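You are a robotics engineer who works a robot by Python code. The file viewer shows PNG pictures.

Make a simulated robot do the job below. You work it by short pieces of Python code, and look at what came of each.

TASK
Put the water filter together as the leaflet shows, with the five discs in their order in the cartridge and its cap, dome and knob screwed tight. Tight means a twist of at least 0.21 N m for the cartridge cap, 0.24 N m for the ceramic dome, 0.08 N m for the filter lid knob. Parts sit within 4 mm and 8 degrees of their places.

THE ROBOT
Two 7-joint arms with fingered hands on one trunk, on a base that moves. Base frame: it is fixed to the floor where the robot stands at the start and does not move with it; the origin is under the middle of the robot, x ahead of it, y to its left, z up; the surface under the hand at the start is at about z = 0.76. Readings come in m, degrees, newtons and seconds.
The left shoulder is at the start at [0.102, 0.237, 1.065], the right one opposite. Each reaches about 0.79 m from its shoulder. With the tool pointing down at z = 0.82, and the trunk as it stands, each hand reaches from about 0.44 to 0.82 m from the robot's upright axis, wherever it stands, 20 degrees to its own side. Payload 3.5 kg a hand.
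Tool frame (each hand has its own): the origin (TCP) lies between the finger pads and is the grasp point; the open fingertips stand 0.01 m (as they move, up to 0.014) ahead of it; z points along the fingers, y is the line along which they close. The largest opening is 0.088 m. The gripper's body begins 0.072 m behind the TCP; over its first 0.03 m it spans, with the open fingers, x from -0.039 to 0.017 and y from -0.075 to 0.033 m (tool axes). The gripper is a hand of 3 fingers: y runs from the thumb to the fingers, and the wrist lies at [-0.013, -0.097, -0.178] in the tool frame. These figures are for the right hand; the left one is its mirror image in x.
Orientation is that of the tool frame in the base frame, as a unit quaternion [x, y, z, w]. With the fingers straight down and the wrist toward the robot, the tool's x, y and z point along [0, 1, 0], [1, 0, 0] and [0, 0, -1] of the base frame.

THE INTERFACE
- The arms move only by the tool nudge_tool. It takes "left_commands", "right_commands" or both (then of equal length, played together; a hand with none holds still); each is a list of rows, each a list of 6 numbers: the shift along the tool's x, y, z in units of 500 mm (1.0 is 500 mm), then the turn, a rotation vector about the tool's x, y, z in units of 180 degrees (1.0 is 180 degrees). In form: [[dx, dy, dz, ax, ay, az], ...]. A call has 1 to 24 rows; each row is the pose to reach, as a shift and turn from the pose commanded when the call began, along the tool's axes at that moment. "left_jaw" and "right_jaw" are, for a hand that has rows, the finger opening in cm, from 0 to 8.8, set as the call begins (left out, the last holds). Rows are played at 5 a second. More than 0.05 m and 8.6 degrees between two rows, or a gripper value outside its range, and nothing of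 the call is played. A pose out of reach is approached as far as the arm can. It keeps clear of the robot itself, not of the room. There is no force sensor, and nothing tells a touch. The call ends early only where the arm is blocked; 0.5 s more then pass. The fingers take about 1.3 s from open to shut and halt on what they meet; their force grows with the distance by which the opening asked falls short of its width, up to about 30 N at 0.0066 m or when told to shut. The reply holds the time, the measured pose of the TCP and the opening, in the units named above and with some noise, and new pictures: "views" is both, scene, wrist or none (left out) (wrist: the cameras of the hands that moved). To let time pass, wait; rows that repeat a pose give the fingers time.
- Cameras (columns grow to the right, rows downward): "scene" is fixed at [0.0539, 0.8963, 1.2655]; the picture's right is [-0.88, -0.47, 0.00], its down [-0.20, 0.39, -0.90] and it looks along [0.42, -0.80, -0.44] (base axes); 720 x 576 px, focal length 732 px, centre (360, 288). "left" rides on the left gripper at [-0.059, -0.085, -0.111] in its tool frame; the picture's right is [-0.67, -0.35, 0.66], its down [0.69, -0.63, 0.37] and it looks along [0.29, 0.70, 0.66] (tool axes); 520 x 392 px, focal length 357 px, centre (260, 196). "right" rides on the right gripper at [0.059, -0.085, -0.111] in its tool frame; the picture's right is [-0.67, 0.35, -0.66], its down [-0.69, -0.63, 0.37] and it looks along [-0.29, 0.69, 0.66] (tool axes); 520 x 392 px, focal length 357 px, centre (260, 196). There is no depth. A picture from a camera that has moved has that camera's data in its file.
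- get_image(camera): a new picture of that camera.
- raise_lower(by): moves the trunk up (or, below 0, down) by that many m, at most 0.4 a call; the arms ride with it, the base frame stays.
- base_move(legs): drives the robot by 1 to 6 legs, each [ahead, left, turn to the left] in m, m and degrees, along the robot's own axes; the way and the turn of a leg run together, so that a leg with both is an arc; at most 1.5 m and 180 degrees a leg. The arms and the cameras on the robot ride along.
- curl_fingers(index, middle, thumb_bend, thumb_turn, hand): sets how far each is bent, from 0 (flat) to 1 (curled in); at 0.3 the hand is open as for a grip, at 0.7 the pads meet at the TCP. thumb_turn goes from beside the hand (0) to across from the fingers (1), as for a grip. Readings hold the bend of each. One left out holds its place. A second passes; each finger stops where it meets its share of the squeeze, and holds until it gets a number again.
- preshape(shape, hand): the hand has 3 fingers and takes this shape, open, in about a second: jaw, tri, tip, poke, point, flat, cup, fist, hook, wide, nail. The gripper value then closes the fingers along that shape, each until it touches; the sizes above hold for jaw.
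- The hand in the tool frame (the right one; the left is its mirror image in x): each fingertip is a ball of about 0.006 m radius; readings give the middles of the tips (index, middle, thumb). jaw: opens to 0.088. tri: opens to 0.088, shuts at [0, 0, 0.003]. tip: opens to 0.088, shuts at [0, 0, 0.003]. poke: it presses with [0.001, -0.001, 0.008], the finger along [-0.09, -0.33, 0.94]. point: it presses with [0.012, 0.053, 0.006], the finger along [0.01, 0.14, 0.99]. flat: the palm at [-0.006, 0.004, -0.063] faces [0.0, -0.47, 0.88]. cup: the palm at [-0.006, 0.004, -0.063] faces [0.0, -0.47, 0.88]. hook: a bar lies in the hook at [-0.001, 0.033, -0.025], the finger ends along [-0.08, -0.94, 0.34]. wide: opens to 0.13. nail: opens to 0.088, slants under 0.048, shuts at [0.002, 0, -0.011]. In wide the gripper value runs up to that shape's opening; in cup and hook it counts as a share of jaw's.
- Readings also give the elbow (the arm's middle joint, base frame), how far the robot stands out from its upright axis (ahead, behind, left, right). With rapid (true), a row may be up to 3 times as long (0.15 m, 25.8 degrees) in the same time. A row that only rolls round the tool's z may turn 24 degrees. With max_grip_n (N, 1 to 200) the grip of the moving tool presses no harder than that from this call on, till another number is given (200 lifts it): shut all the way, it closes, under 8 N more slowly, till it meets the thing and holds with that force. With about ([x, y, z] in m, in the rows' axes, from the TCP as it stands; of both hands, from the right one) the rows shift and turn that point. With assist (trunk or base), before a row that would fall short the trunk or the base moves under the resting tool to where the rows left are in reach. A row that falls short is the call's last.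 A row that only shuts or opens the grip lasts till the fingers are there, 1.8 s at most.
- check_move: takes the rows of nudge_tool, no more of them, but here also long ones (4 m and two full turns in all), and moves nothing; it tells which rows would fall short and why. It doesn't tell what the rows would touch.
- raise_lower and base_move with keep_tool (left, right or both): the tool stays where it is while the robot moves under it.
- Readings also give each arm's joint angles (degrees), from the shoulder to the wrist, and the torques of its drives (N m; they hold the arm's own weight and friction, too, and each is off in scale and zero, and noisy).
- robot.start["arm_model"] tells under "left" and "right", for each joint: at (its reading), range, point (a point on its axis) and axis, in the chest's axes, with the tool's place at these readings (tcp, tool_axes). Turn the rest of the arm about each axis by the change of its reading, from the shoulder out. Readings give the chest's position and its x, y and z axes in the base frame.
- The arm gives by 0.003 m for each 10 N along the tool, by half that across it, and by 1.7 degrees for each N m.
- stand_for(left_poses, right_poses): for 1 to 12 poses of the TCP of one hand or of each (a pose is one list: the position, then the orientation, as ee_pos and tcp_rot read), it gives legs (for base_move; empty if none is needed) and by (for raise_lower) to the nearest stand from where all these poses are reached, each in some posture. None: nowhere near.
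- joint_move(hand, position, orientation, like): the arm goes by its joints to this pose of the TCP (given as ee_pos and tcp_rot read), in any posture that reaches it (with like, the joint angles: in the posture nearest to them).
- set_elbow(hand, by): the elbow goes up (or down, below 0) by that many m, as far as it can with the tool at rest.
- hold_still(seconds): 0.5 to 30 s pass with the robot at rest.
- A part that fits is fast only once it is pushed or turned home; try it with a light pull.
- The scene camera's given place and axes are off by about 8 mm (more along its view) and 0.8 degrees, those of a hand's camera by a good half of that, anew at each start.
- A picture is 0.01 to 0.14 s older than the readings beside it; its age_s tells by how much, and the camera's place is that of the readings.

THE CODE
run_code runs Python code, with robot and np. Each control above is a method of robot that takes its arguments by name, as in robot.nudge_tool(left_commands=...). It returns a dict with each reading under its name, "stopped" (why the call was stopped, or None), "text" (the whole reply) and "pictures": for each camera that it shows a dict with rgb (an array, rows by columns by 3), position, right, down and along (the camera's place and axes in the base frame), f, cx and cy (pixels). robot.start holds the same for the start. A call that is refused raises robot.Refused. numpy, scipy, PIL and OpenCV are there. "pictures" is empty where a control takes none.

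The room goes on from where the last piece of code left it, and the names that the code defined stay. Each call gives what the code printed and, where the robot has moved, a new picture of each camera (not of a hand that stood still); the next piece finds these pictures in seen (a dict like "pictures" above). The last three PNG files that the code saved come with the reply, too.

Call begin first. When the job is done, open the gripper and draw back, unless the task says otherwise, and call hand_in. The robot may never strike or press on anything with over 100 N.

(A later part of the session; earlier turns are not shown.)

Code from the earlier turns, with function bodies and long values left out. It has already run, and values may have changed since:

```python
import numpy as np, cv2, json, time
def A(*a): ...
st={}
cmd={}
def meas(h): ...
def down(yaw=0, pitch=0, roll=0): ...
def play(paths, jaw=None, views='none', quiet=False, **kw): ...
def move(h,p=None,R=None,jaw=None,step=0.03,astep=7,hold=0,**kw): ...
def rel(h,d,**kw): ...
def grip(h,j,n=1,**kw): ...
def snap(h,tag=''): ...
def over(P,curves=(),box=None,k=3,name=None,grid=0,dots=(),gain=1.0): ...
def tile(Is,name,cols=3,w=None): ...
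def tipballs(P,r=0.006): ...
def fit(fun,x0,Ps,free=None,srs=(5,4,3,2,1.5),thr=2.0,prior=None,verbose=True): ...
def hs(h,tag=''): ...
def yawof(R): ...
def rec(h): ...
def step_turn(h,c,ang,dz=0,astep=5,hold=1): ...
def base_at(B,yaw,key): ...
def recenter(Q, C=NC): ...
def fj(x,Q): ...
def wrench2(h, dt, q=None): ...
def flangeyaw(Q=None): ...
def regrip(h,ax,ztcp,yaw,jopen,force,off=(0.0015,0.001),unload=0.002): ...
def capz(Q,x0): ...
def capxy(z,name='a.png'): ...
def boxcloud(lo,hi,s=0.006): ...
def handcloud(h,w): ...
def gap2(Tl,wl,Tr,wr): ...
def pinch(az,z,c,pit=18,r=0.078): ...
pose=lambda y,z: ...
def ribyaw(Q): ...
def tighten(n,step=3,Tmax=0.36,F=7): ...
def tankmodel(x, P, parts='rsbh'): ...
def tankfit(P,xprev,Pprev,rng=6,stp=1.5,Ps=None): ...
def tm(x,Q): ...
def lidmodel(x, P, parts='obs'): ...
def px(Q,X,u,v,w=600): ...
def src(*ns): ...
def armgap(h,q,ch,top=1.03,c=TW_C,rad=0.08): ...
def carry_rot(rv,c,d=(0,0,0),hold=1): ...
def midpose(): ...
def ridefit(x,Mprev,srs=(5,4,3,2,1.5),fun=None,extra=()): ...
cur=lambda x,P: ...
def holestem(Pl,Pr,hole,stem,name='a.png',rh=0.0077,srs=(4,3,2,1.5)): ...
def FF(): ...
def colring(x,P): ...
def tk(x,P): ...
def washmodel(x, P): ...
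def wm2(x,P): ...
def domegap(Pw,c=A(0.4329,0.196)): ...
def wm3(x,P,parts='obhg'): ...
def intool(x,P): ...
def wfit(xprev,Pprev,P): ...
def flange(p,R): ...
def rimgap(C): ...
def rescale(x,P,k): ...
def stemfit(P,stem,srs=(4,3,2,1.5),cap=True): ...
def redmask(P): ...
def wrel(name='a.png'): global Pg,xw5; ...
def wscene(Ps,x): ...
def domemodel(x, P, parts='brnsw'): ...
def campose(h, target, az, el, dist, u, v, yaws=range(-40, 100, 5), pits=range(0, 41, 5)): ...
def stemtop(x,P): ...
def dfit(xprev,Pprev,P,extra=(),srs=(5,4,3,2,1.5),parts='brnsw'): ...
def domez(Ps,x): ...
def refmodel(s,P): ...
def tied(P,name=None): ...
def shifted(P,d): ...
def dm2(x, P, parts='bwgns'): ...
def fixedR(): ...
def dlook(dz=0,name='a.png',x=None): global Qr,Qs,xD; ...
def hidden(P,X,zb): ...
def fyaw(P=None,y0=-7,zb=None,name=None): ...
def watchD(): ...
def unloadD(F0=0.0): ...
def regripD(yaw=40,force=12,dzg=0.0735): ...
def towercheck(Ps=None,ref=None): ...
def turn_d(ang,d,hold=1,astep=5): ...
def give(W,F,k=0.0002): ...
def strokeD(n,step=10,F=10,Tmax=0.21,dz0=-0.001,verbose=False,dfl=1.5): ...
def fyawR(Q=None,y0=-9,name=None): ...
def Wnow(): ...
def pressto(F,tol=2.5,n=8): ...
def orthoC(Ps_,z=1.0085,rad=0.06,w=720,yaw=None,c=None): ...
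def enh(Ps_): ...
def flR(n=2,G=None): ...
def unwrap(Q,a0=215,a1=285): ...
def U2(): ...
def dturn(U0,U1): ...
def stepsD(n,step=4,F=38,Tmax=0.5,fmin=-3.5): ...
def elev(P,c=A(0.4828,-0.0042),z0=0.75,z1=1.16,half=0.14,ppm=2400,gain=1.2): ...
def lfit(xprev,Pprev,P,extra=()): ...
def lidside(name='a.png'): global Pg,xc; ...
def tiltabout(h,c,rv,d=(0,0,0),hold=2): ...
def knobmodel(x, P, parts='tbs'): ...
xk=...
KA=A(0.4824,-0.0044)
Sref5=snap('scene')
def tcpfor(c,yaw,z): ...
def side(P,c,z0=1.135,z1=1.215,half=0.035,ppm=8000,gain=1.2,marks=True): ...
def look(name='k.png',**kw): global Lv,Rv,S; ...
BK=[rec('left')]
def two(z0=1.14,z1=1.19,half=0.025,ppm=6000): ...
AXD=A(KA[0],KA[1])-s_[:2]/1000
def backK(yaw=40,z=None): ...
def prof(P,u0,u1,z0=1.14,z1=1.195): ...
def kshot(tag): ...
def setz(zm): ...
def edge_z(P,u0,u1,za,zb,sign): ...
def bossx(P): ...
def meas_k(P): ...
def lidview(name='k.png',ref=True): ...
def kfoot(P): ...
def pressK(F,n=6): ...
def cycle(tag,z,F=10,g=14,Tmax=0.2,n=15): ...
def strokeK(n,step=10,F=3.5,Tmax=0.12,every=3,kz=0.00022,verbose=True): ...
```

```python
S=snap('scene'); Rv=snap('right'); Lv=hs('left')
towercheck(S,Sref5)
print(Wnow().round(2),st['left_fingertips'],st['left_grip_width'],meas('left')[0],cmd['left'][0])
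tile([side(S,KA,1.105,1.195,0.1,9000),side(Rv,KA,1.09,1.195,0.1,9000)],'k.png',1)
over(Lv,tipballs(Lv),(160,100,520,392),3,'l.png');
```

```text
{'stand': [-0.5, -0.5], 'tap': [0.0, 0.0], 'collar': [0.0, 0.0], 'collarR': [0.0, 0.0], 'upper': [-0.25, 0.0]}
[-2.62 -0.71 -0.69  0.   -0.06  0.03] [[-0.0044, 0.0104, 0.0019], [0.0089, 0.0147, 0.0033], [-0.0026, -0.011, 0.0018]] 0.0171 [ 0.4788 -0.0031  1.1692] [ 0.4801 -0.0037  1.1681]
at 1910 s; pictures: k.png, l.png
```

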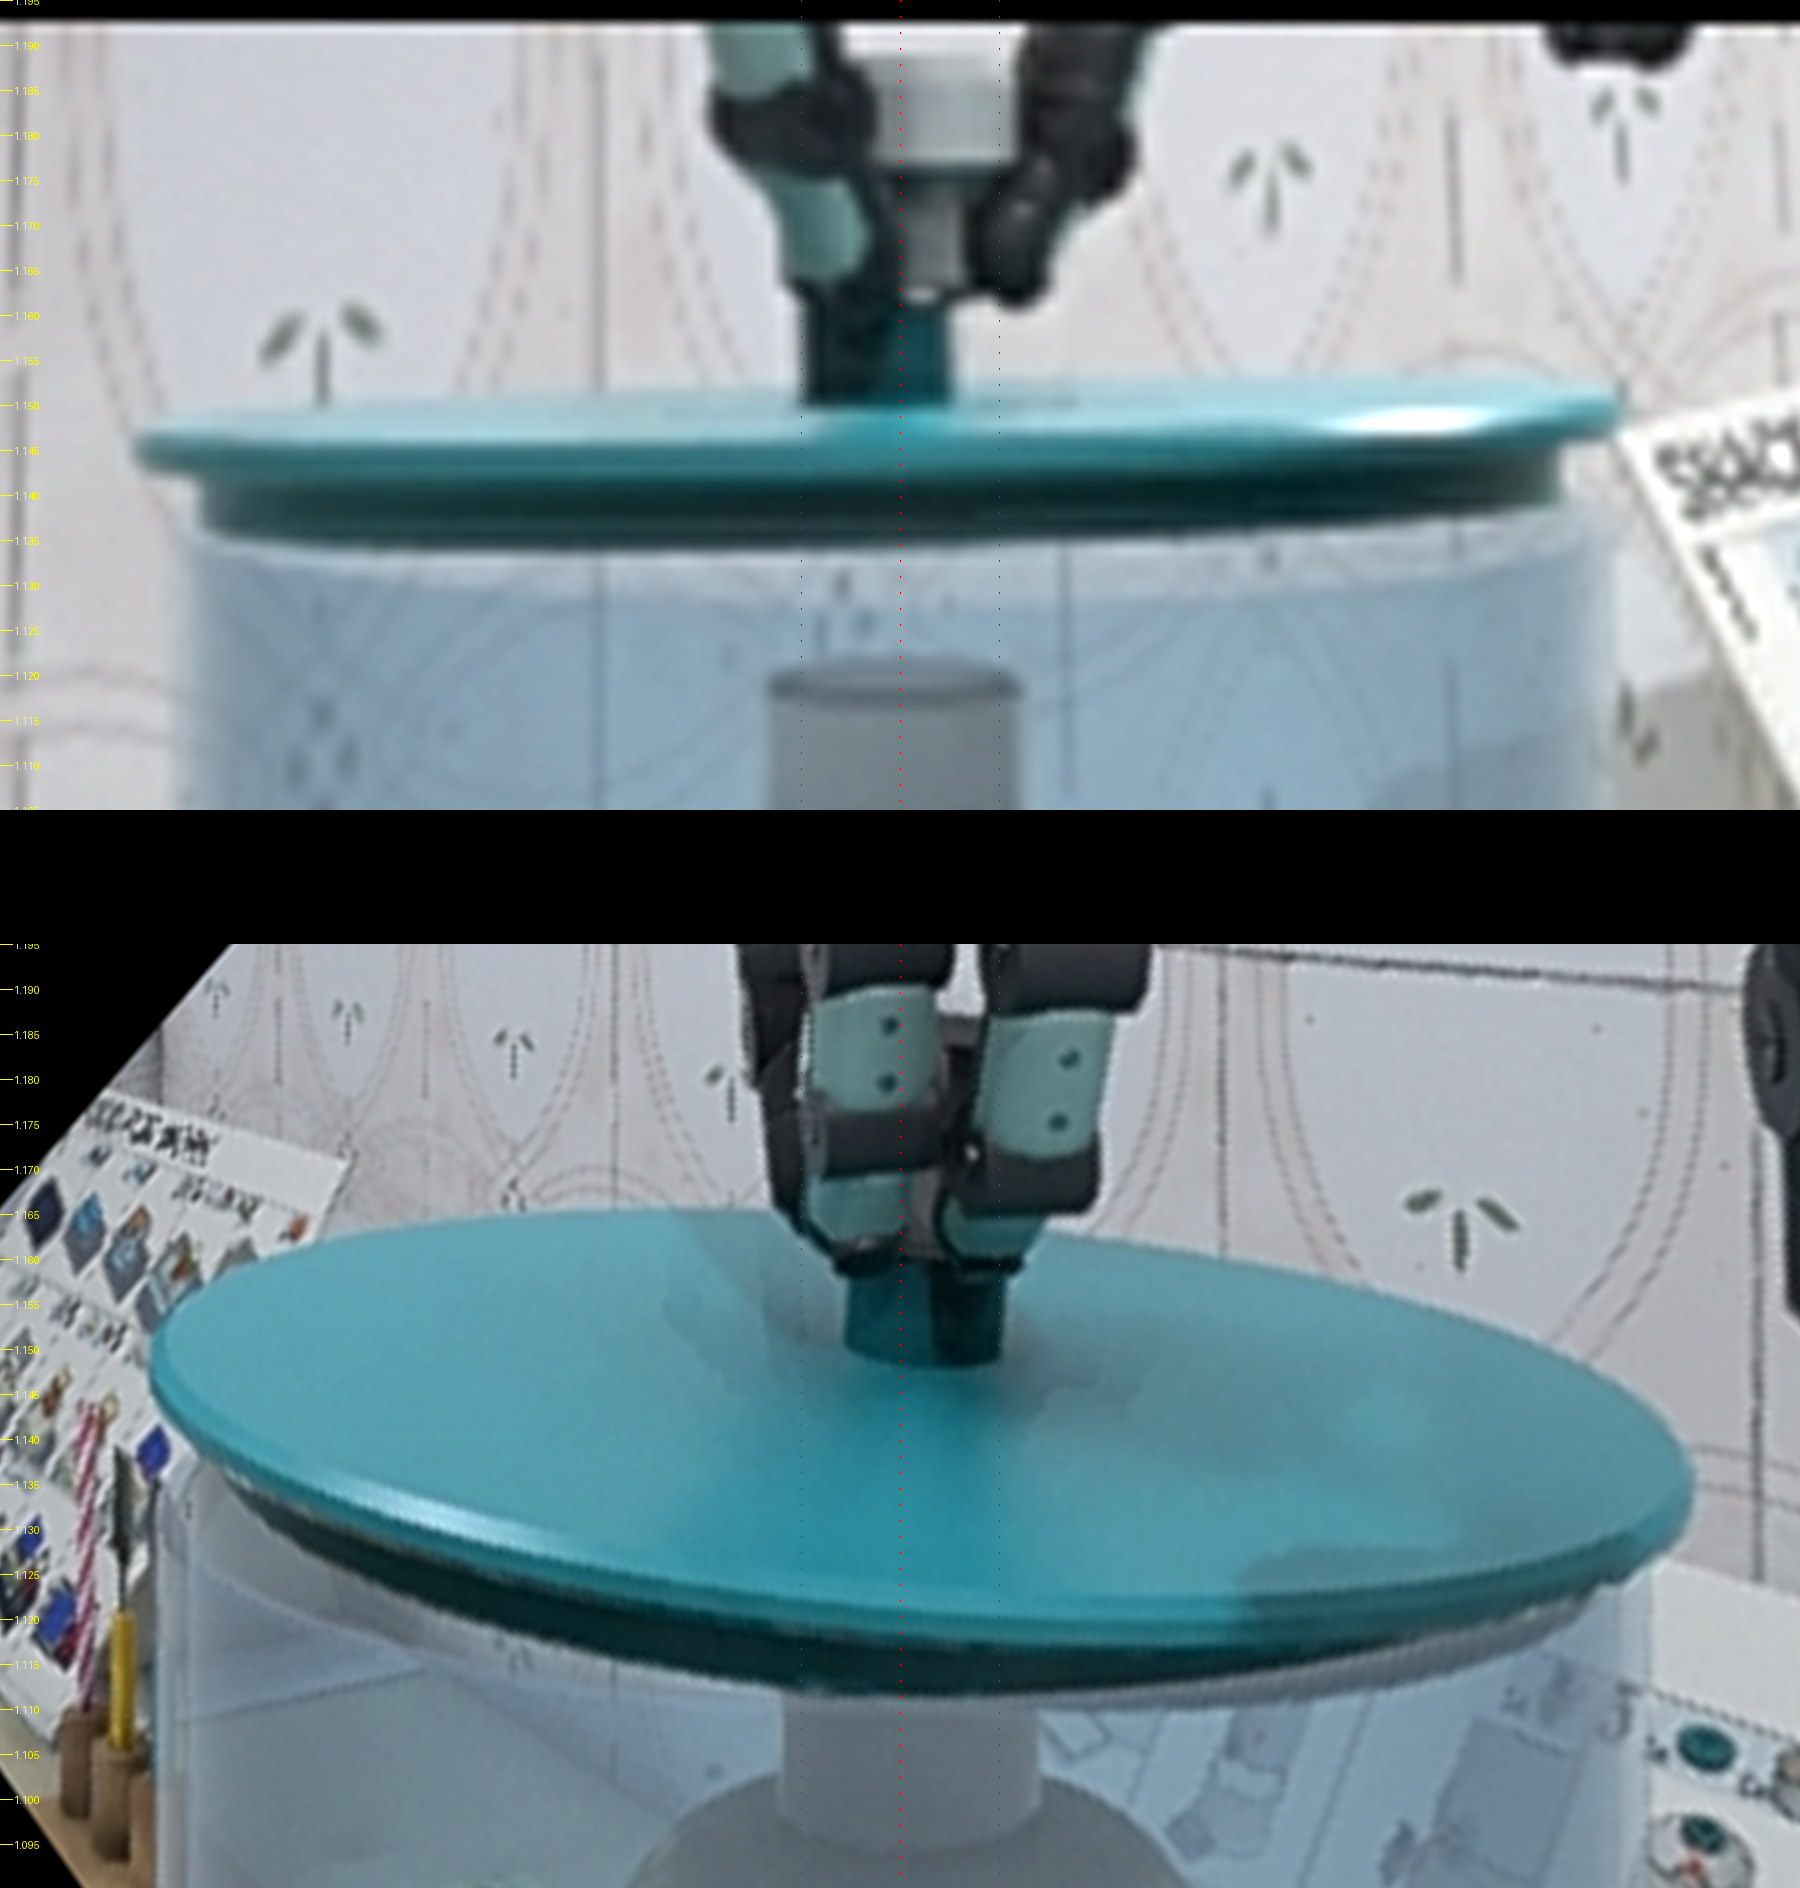

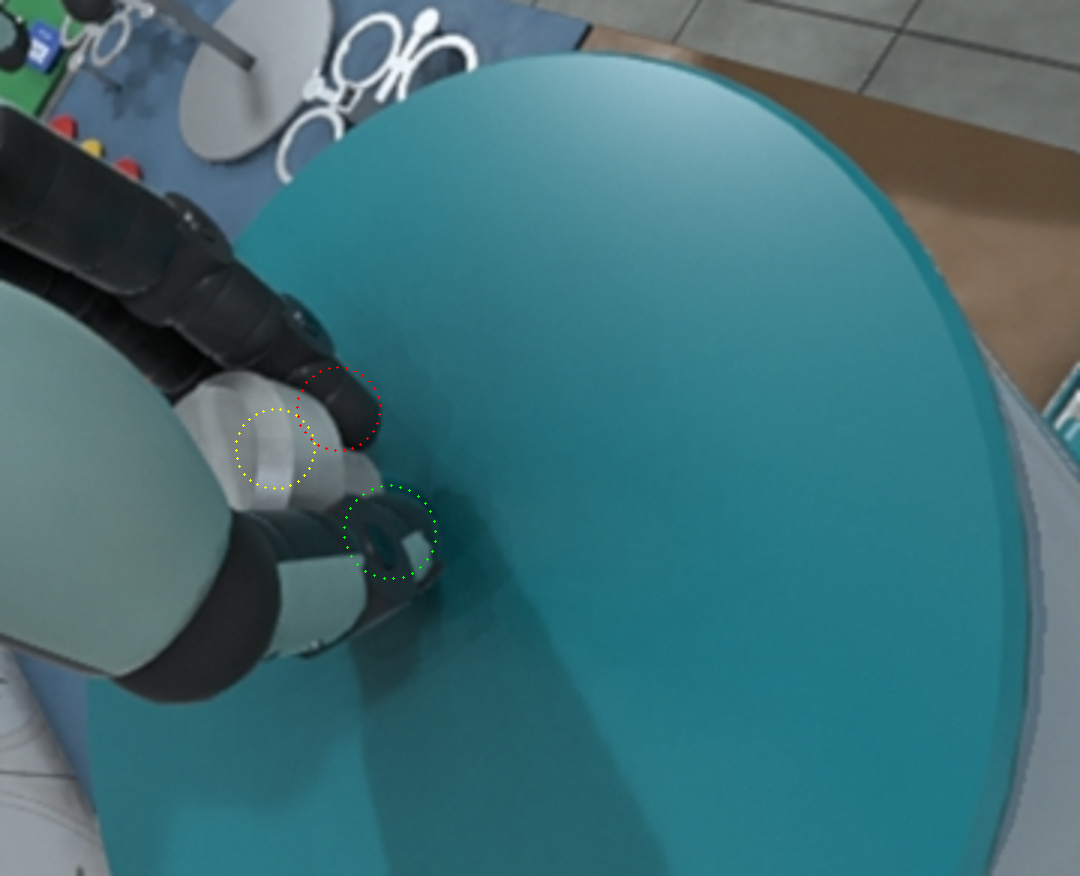

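```python
IM=[]
for i in range(8):
    d=A(-0.0006,0.00033,-0.001) if i<6 else A(0,0,-0.001)
    if i==0: d=A(-0.0015,0.0004,0)
    r=rel('left',d,hold=1,quiet=True); S=snap('scene'); W=Wnow()
    print(meas('left')[0],W.round(2),st['left_grip_width'])
    IM.append(side(S,KA,1.12,1.175,0.1,4500))
    if W[2]>3 or r['stopped']: break
tile(IM,'k2.png',2)
lidview(ref=False)
```

```text
[ 0.4782 -0.0023  1.1699] [-2.17 -0.45 -0.51  0.03 -0.03 -0.01] 0.0164
[ 0.4772 -0.0026  1.1693] [-2.85 -0.2  -0.27 -0.02 -0.06  0.06] 0.0148
[ 0.4769 -0.0017  1.1682] [-2.01 -0.45 -0.57  0.03 -0.06  0.04] 0.0126
[ 0.4754 -0.0022  1.1669] [-1.7  -0.4  -0.34 -0.02 -0.03  0.01] 0.0139
[0.4756 0.0006 1.1661] [-2.08 -0.76 -1.14  0.01 -0.06  0.03] 0.0132
[ 0.4744 -0.0002  1.1652] [-1.98 -0.11 -0.7   0.02 -0.04  0.01] 0.0126
[ 0.4742 -0.0013  1.1655] [-3.2  -0.32  0.17  0.02 -0.05  0.01] 0.0116
[ 0.4745 -0.0012  1.1635] [-3.37 -0.31  0.96  0.04 -0.02 -0.09] 0.0101
at 1917 s; pictures: scene, left, k2.png, k.png
```

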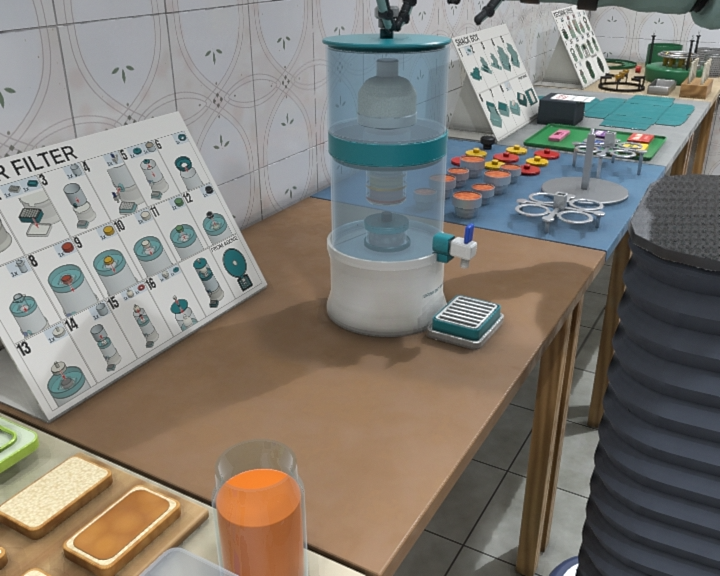

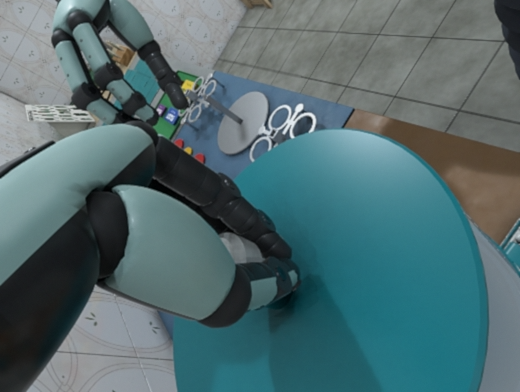

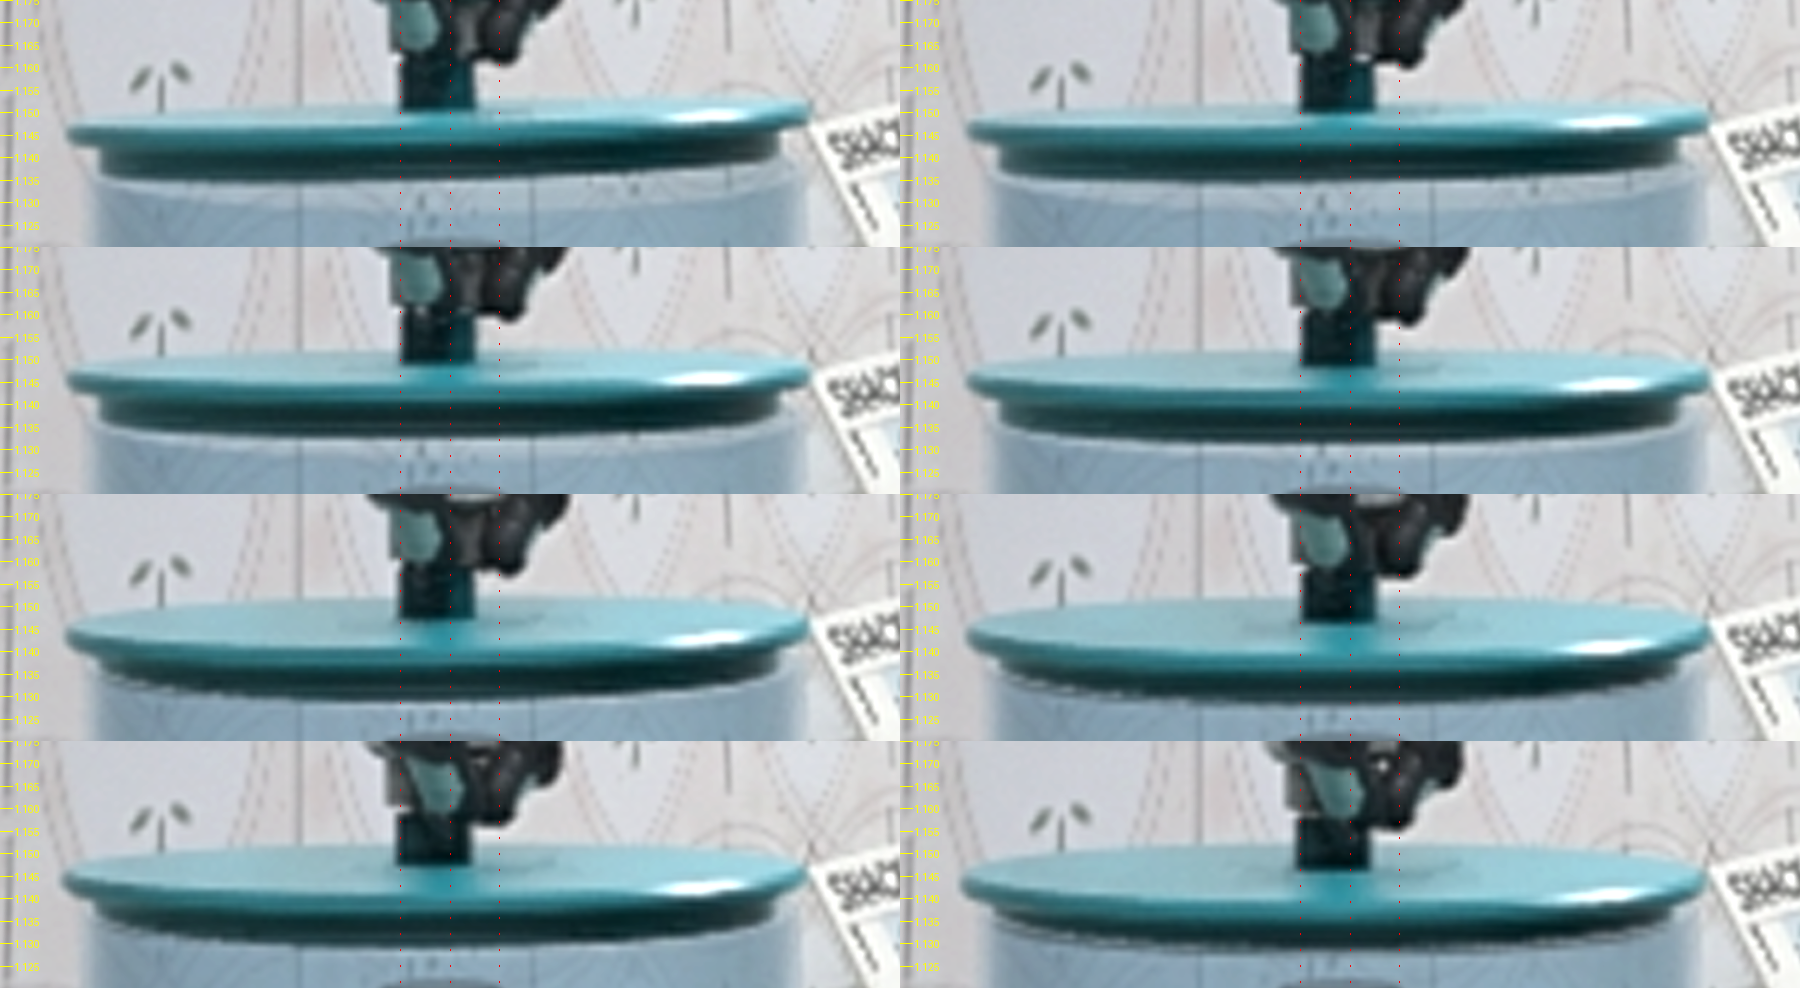

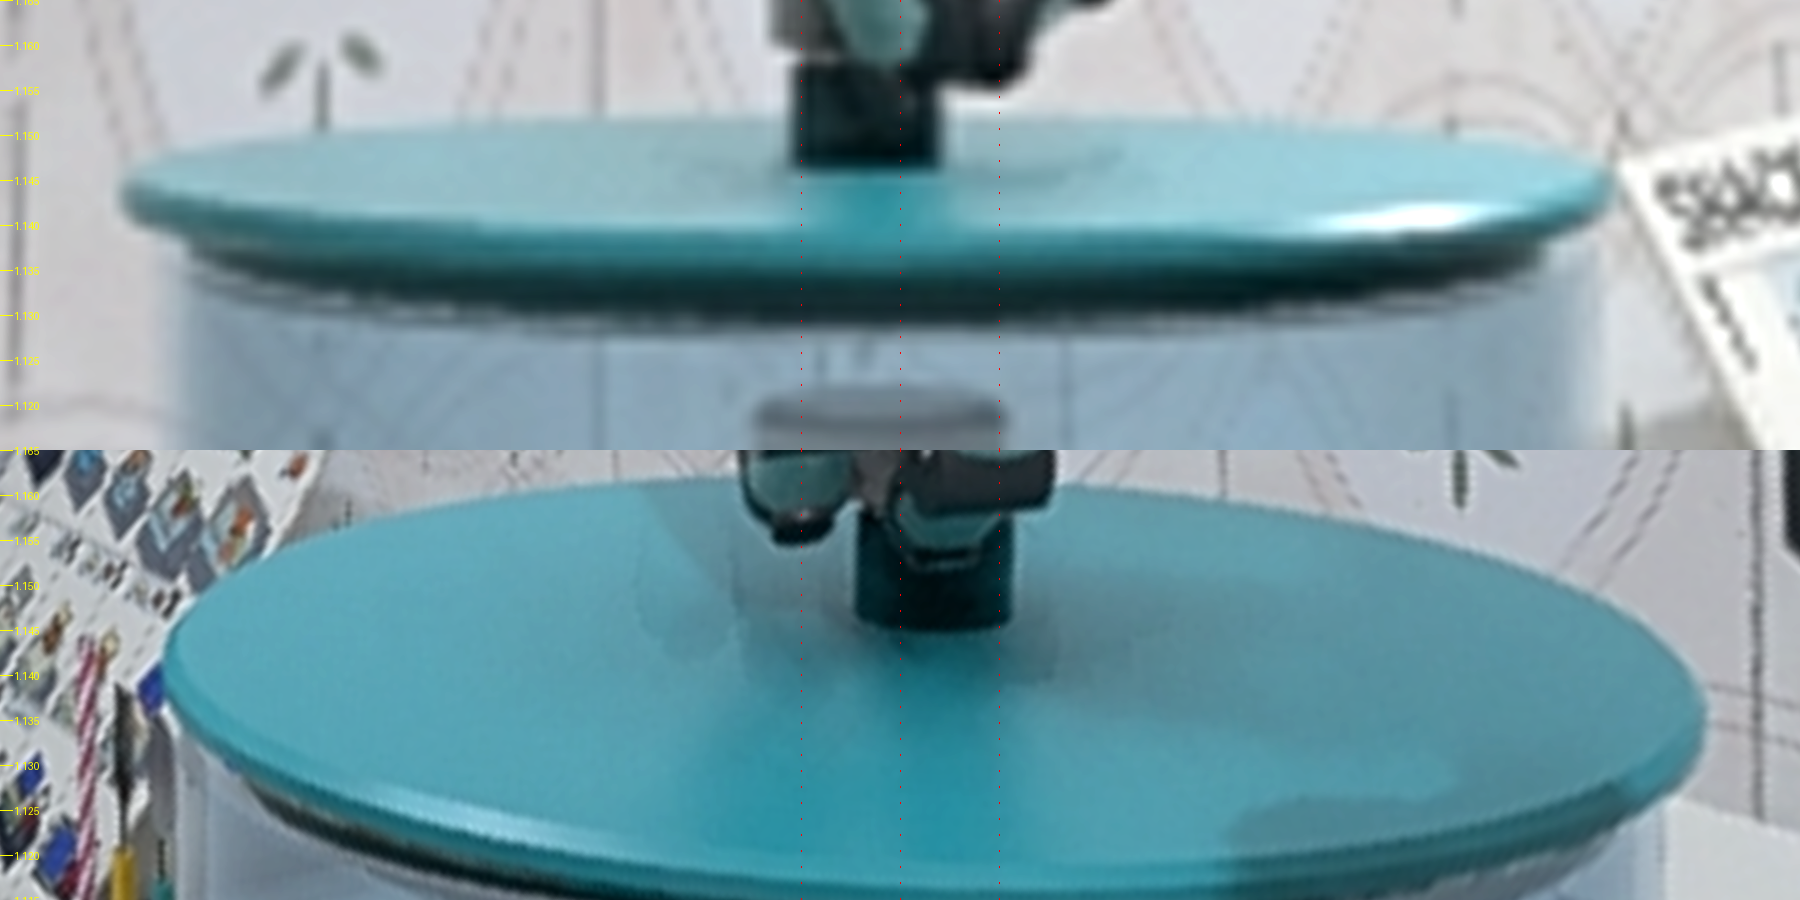

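```python
grip('left',2.2,1,max_grip_n=4,quiet=True); print(st['left_grip_width'],Wnow().round(2))
grip('left',5.0,2,quiet=True); print(st['left_grip_width'],Wnow().round(2),meas('left')[0])
S=snap('scene'); towercheck(S,Sref5); print(meas_k(S))
lidview(ref=False)
```

```text
0.0193 [-0.44 -0.77 -1.15  0.02 -0.03  0.02]
0.052 [-0.01 -0.72 -1.22  0.02 -0.02  0.03] [ 0.4756 -0.0025  1.163 ]
{'stand': [-0.5, -0.5], 'tap': [0.0, 0.0], 'collar': [-0.75, 0.0], 'collarR': [-0.75, -0.25], 'upper': [-1.0, 0.5]}
boss u -3.18 foot 1161.53 1163.08 boss top 1155.89 bot 1142.98
at 1920 s; pictures: scene, left, k.png
```

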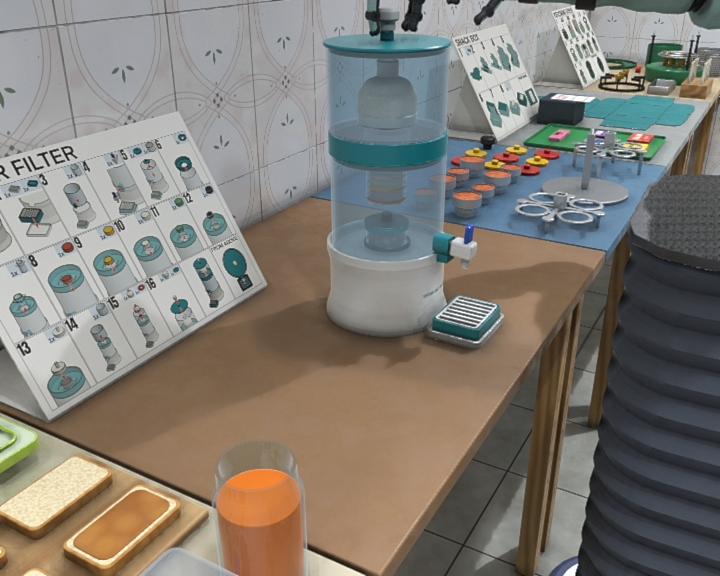

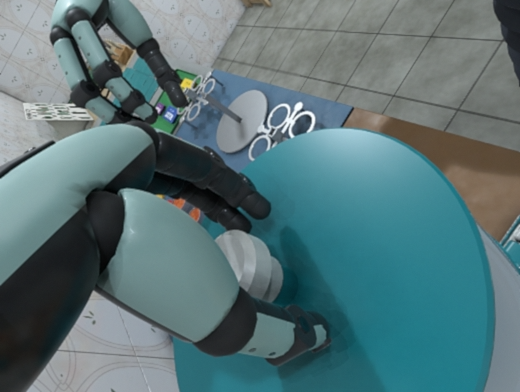

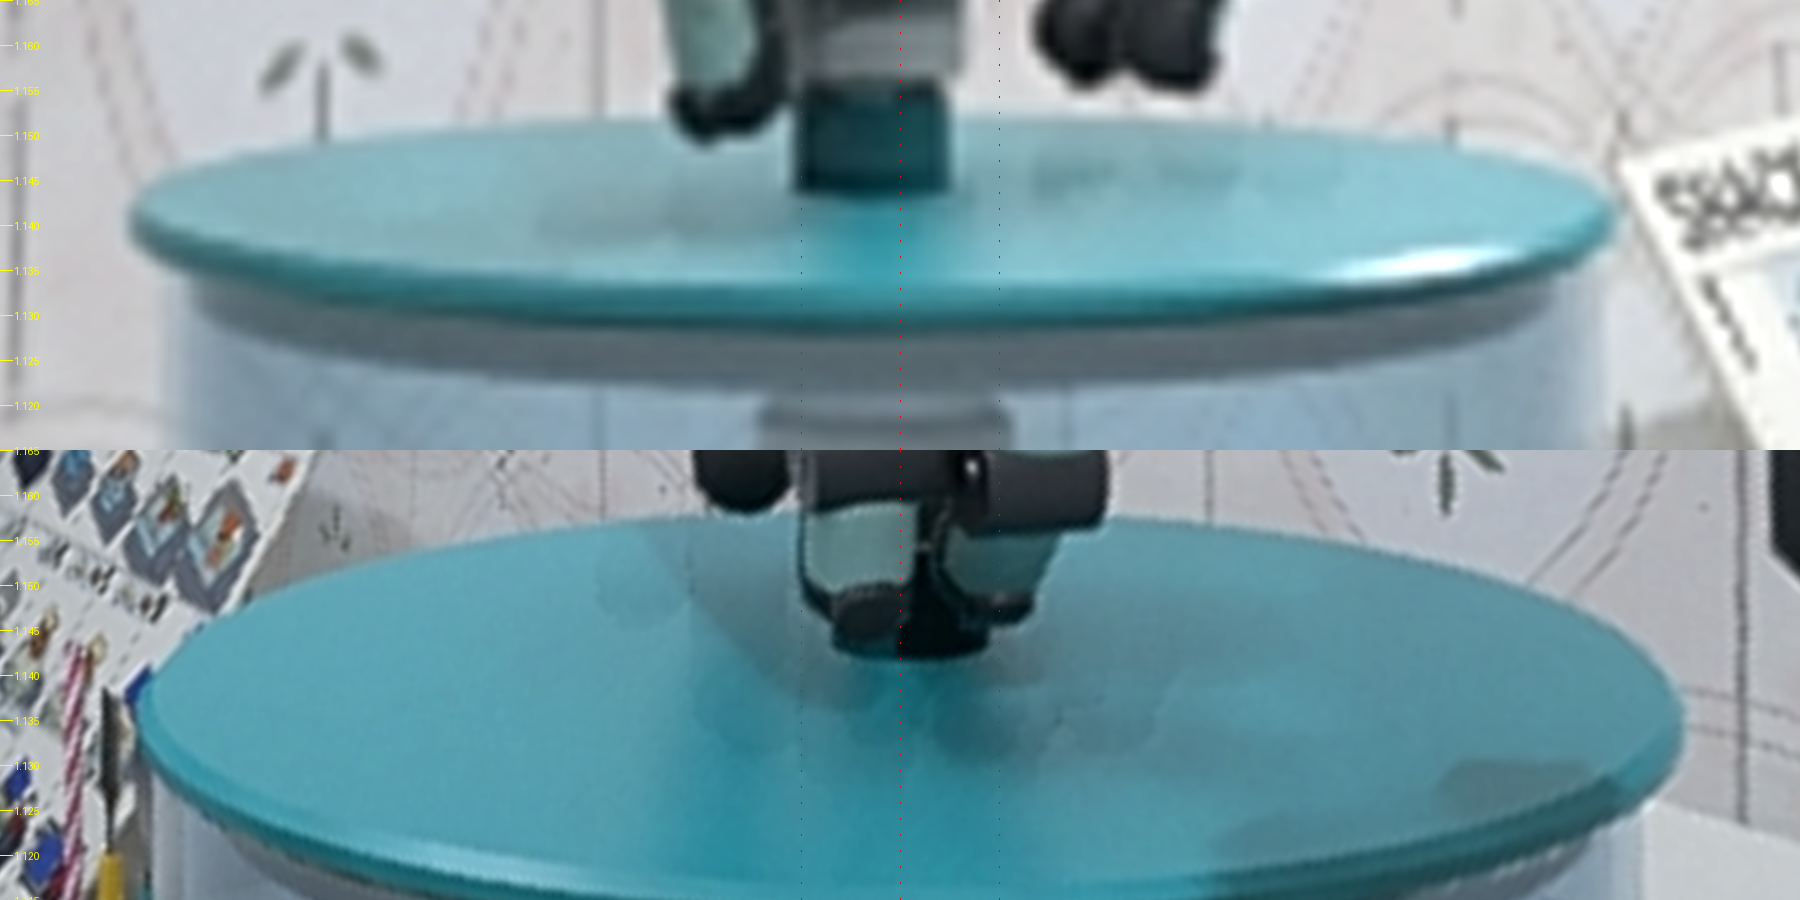

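```python
rel('left',(0.004,0,0.004),hold=0,quiet=True)
AXD=AXD+A(0.0033,0.0)
r=move('left',tcpfor(AXD,-110,1.19),down(-110),hold=1,quiet=True,step=0.008)
y0=-110
P_=[(tcpfor(AXD,y,1.19),down(y)) for y in np.linspace(y0,43,21)[1:]]+[(tcpfor(AXD,40,1.19),down(40))]*2
r=play({'left':P_},quiet=True); print(r['stopped'],meas('left')[0],Wnow().round(2))
kshot('after 890')
Lv=hs('left'); xkn=xk.copy(); xkn[:3]=A(0.4855,-0.0044,1.1565)
xkn=fit(lambda x,P:knobmodel(x,P,'tbsf'),xkn,[Lv],free=[0,1]); print(intool(xkn,Lv))
over(Lv,knobmodel(xkn,Lv,'tbsf')+tipballs(Lv),(180,150,400,370),4,'l.png');
Rv=snap('right'); S=snap('scene')
tile([side(S,KA,0.75,1.2,0.13,2400),side(Rv,KA,0.75,1.2,0.13,2400)],'k2.png',2)
```

```text
None [ 0.4855 -0.0076  1.1922] [-1.69 -0.42  1.82  0.02 -0.07 -0.  ]
   n 59 med 0.23 [ 0.4847 -0.0041  1.1565  0.      0.      0.      0.0162  0.0129  0.022   0.011 ]
(array([0.0032, 0.0015, 0.0357]), array([-0.001 ,  0.0027, -1.    ]))
at 1926 s; pictures: scene, left, k.png, l.png, k2.png
```

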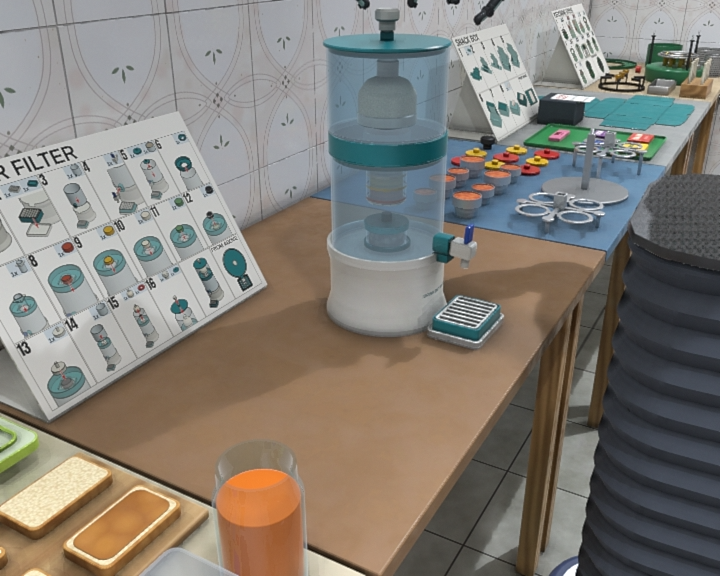

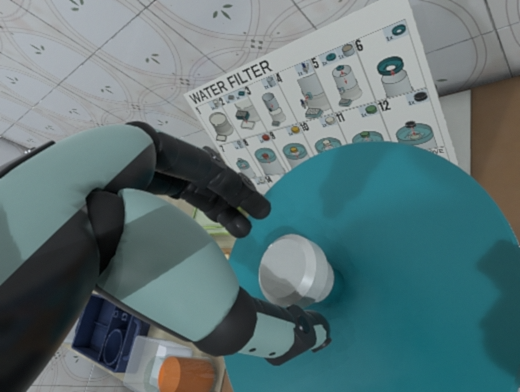

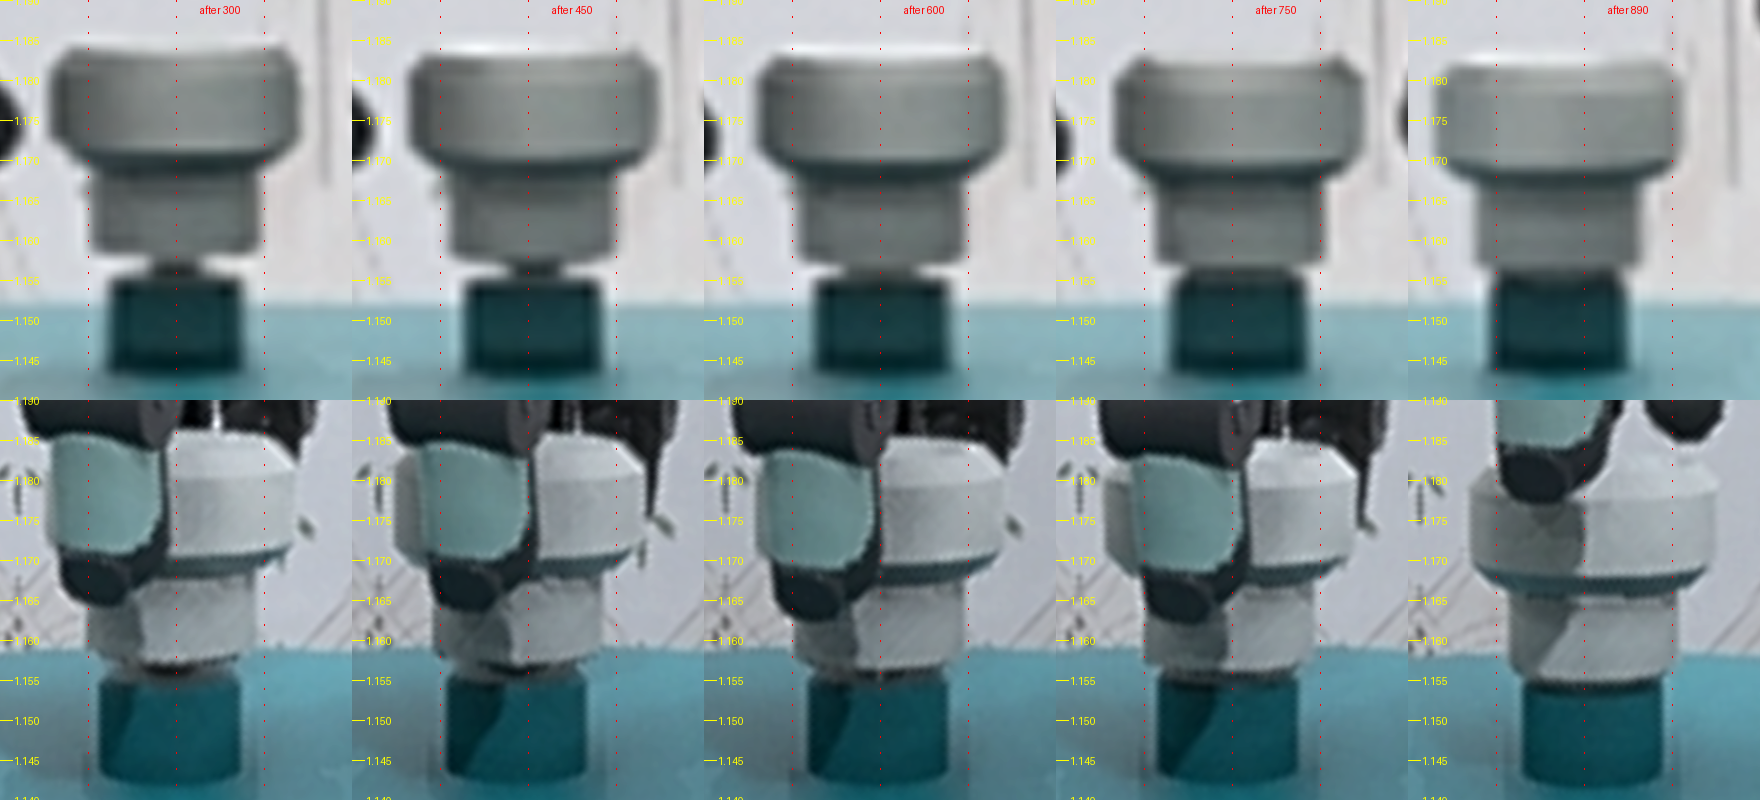

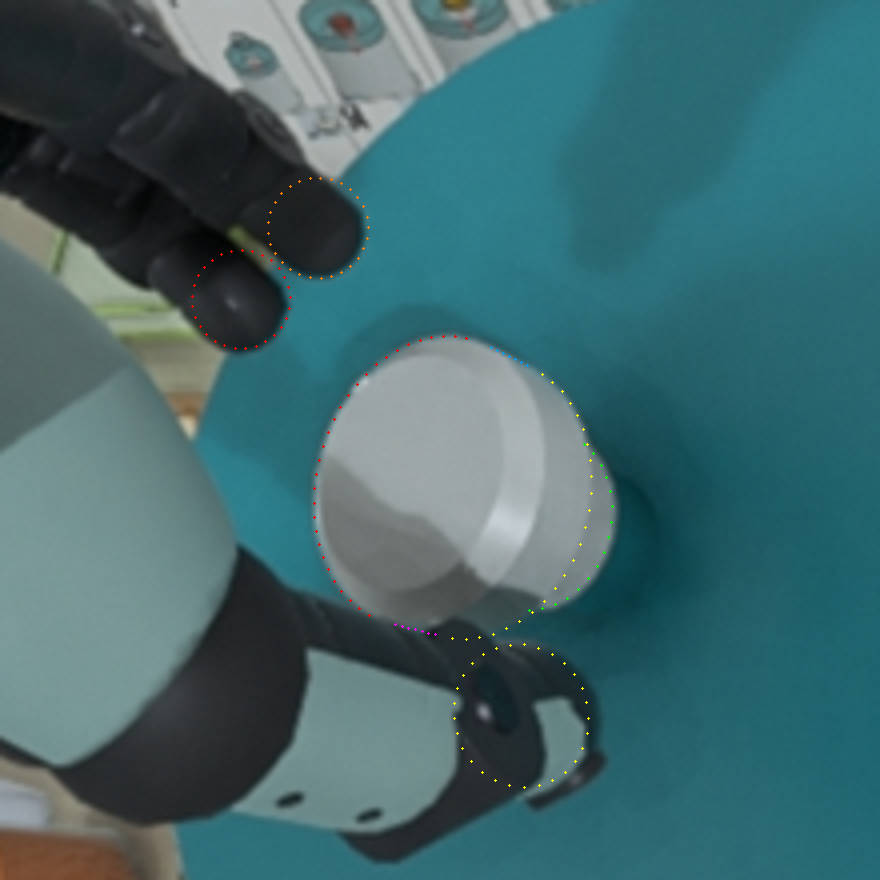

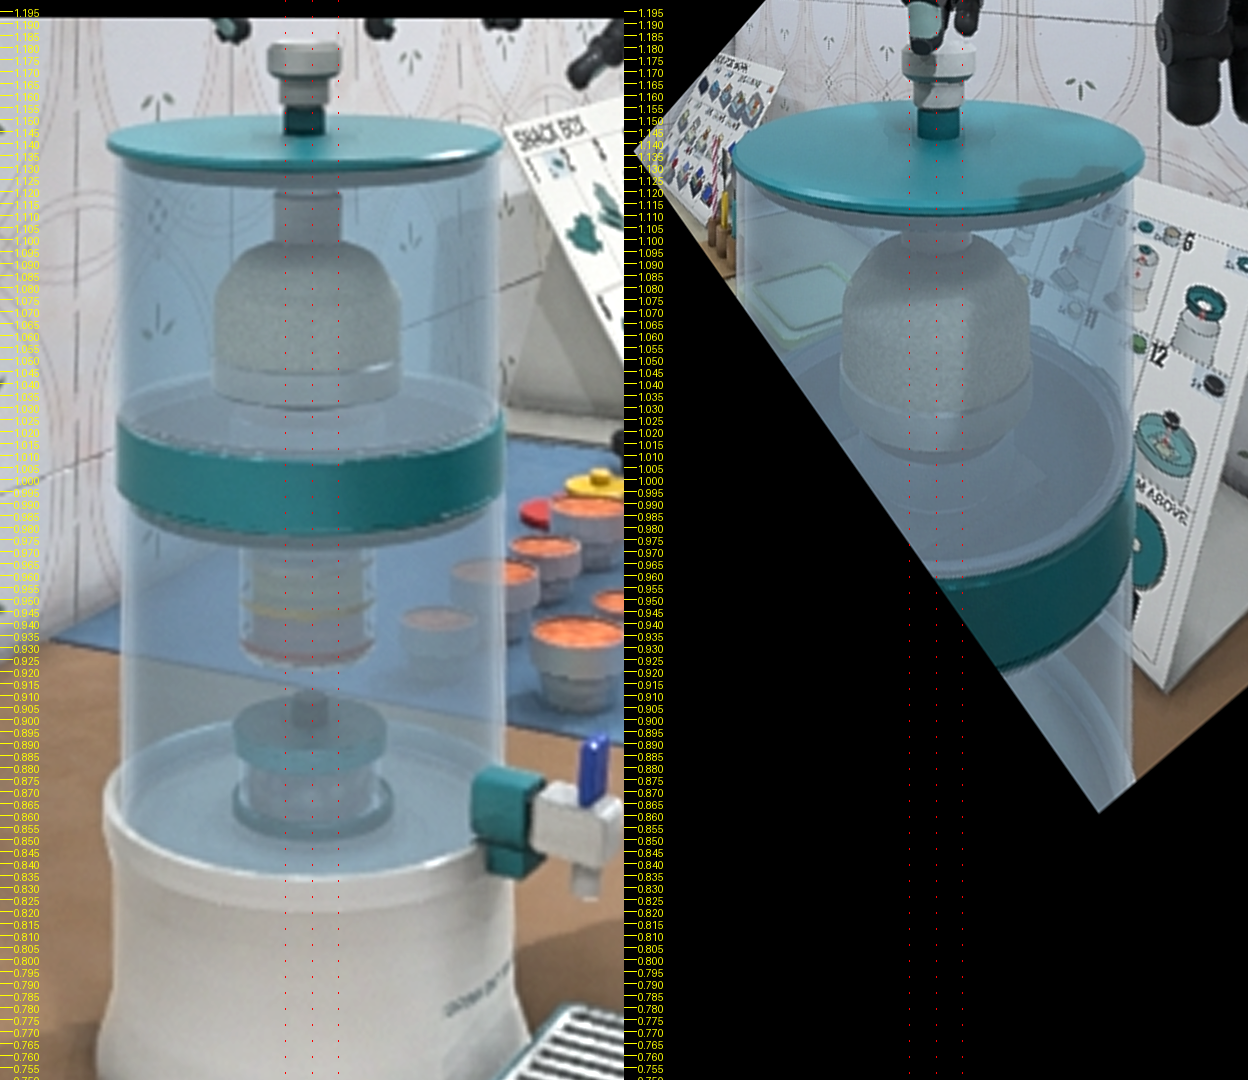

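```python
BK0=BK
BK=[rec('left')]
for i in range(12):
    r=step_turn('left',AXD,-10); BK.append(rec('left'))
BD=BK; off0=np.zeros(7)
print([b['q'].round(0).tolist() for b in BK[::4]])
print('resid Tz',np.round([wrench2('left',b['tq']-base_at(BK,b['yaw'],'tq'),b['q'])[5] for b in BK],3))
print('vs old',np.round([wrench2('left',b['tq']-base_at(BK0,b['yaw'],'tq'),b['q'])[[0,1,2,5]] for b in BK[::2]],2))
y0=yawof(cmd['left'][1])
P_=[(tcpfor(AXD,y,1.19),down(y)) for y in np.linspace(y0,43,17)[1:]]+[(tcpfor(AXD,40,1.185),down(40)),(tcpfor(AXD,40,1.179),down(40))]*1
r=play({'left':P_+[P_[-1]]},jaw=4.4,quiet=True); print(r['stopped'],meas('left')[0],Wnow().round(2))
setz(1.1812)
def centre(n=3,want=A(0.0022,0.0010)):
    global xkn
    for i in range(n):
        Lv=hs('left'); xkn=fit(lambda x,P:knobmodel(x,P,'tbsf'),xkn,[Lv],free=[0,1],verbose=False); c=intool(xkn,Lv)[0]; print('knob in tool',c,'med %.2f'%fit.med)
        e=c[:2]-want
        if np.abs(e).max()<0.0007 or i==n-1: break
        d=cmd['left'][1].apply([e[0],e[1],0]); rel('left',(d[0],d[1],0),hold=1,quiet=True)
    return Lv
Lv=centre()
print(meas('left')[0],cmd['left'][0],tcpfor(AXD,40,0),Wnow().round(2))
over(Lv,knobmodel(xkn,Lv,'tbsf')+tipballs(Lv),(180,150,400,370),4,'l.png'); two().save('k.png')
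```

```text
[[129.0, 29.0, -104.0, 84.0, 130.0, -105.0, 147.0], [117.0, 43.0, -89.0, 99.0, 106.0, -88.0, 110.0], [103.0, 50.0, -74.0, 98.0, 107.0, -73.0, 57.0], [93.0, 44.0, -60.0, 83.0, 132.0, -82.0, 3.0]]
resid Tz [-0.015 -0.006  0.038  0.041 -0.043 -0.06   0.058 -0.01  -0.042  0.039  0.018 -0.018 -0.   ]
vs old [[-1.69 -0.42  1.82 -0.  ]
 [-0.92 -0.13  0.79  0.02]
 [-1.46  0.15  1.73 -0.07]
 [-1.02  0.11  0.54  0.05]
 [-0.17 -0.34 -0.08 -0.03]
 [-0.89  0.37  0.58  0.05]
 [-0.06 -0.62 -0.61  0.01]]
None [ 0.4856 -0.0069  1.1809] [ 0.13 -0.66  0.09  0.06  0.03  0.04]
knob in tool [0.0035 0.0027 0.0244] med 0.23
knob in tool [0.002  0.0009 0.0246] med 0.20
[ 0.4865 -0.0053  1.1811] [ 0.4868 -0.0056  1.179 ] [ 0.4863 -0.0077  0.    ] [-0.05 -0.68  0.04  0.07  0.03 -0.01]
at 1941 s; pictures: scene, left, l.png, k.png
```

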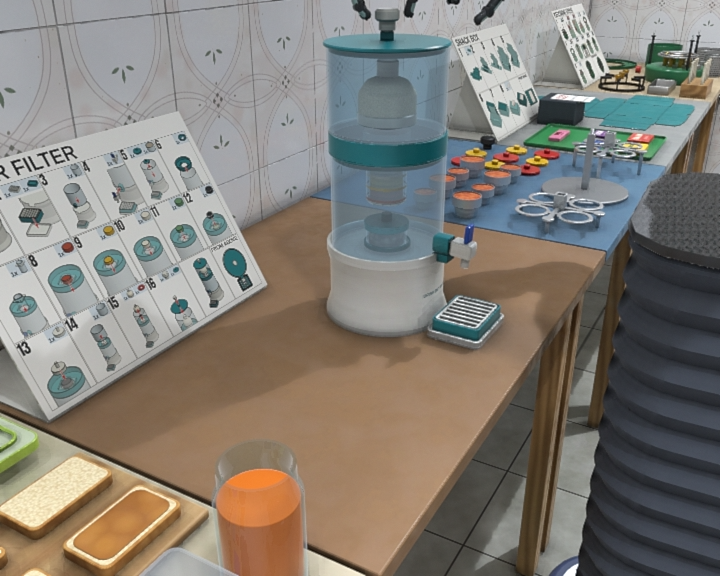

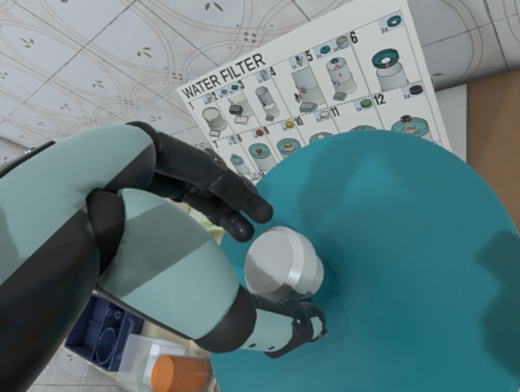

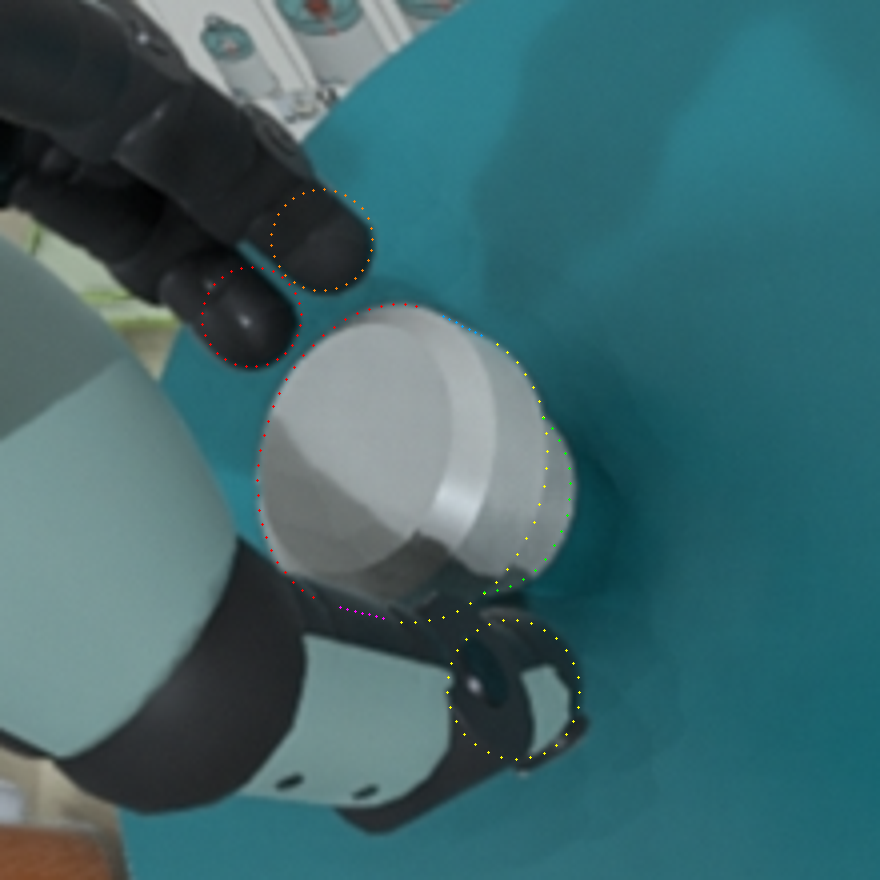

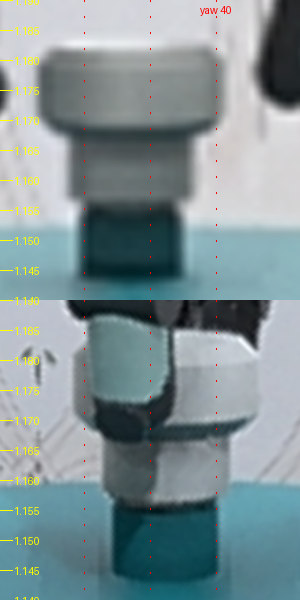

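```python
rel('left',(0,0,-0.001),hold=1,quiet=True)
grip('left',3.5,1,max_grip_n=7,quiet=True)
grip('left',0,3,max_grip_n=7,quiet=True); print(st['left_grip_width'],st['left_fingertips'],Wnow().round(2),meas('left')[0])
S=snap('scene'); print(kfoot(S))
for i in range(6):
    rel('left',(-0.0007,-0.0001,0),hold=1,quiet=True); S=snap('scene'); bx,f=kfoot(S); print(Wnow().round(2),'%.2f'%bx,st['left_grip_width'])
    if bx>-1.3: break
lidview(ref=False); two().save('k2.png')
```

```text
0.0253 [[-0.005, 0.0184, 0.0038], [0.0098, 0.019, 0.0031], [-0.0006, -0.0199, 0.003]] [-1.27 -0.16  0.04  0.02 -0.    0.02] [ 0.4864 -0.005   1.1806]
(np.float64(-3.5647266878289914), np.float64(1161.7832395158864))
[ 0.97 -0.73 -0.47  0.05  0.02 -0.02] -3.49 0.0266
[ 0.66 -0.69  0.46  0.04  0.04 -0.03] -3.32 0.0257
[ 0.7  -0.8   0.51  0.05 -0.01 -0.  ] -1.95 0.0251
[ 0.39 -0.41 -0.82  0.03  0.02  0.  ] -1.62 0.0251
[ 1.2  -0.    0.73 -0.01  0.03  0.03] -0.62 0.0251
at 1947 s; pictures: scene, left, k.png, k2.png
```

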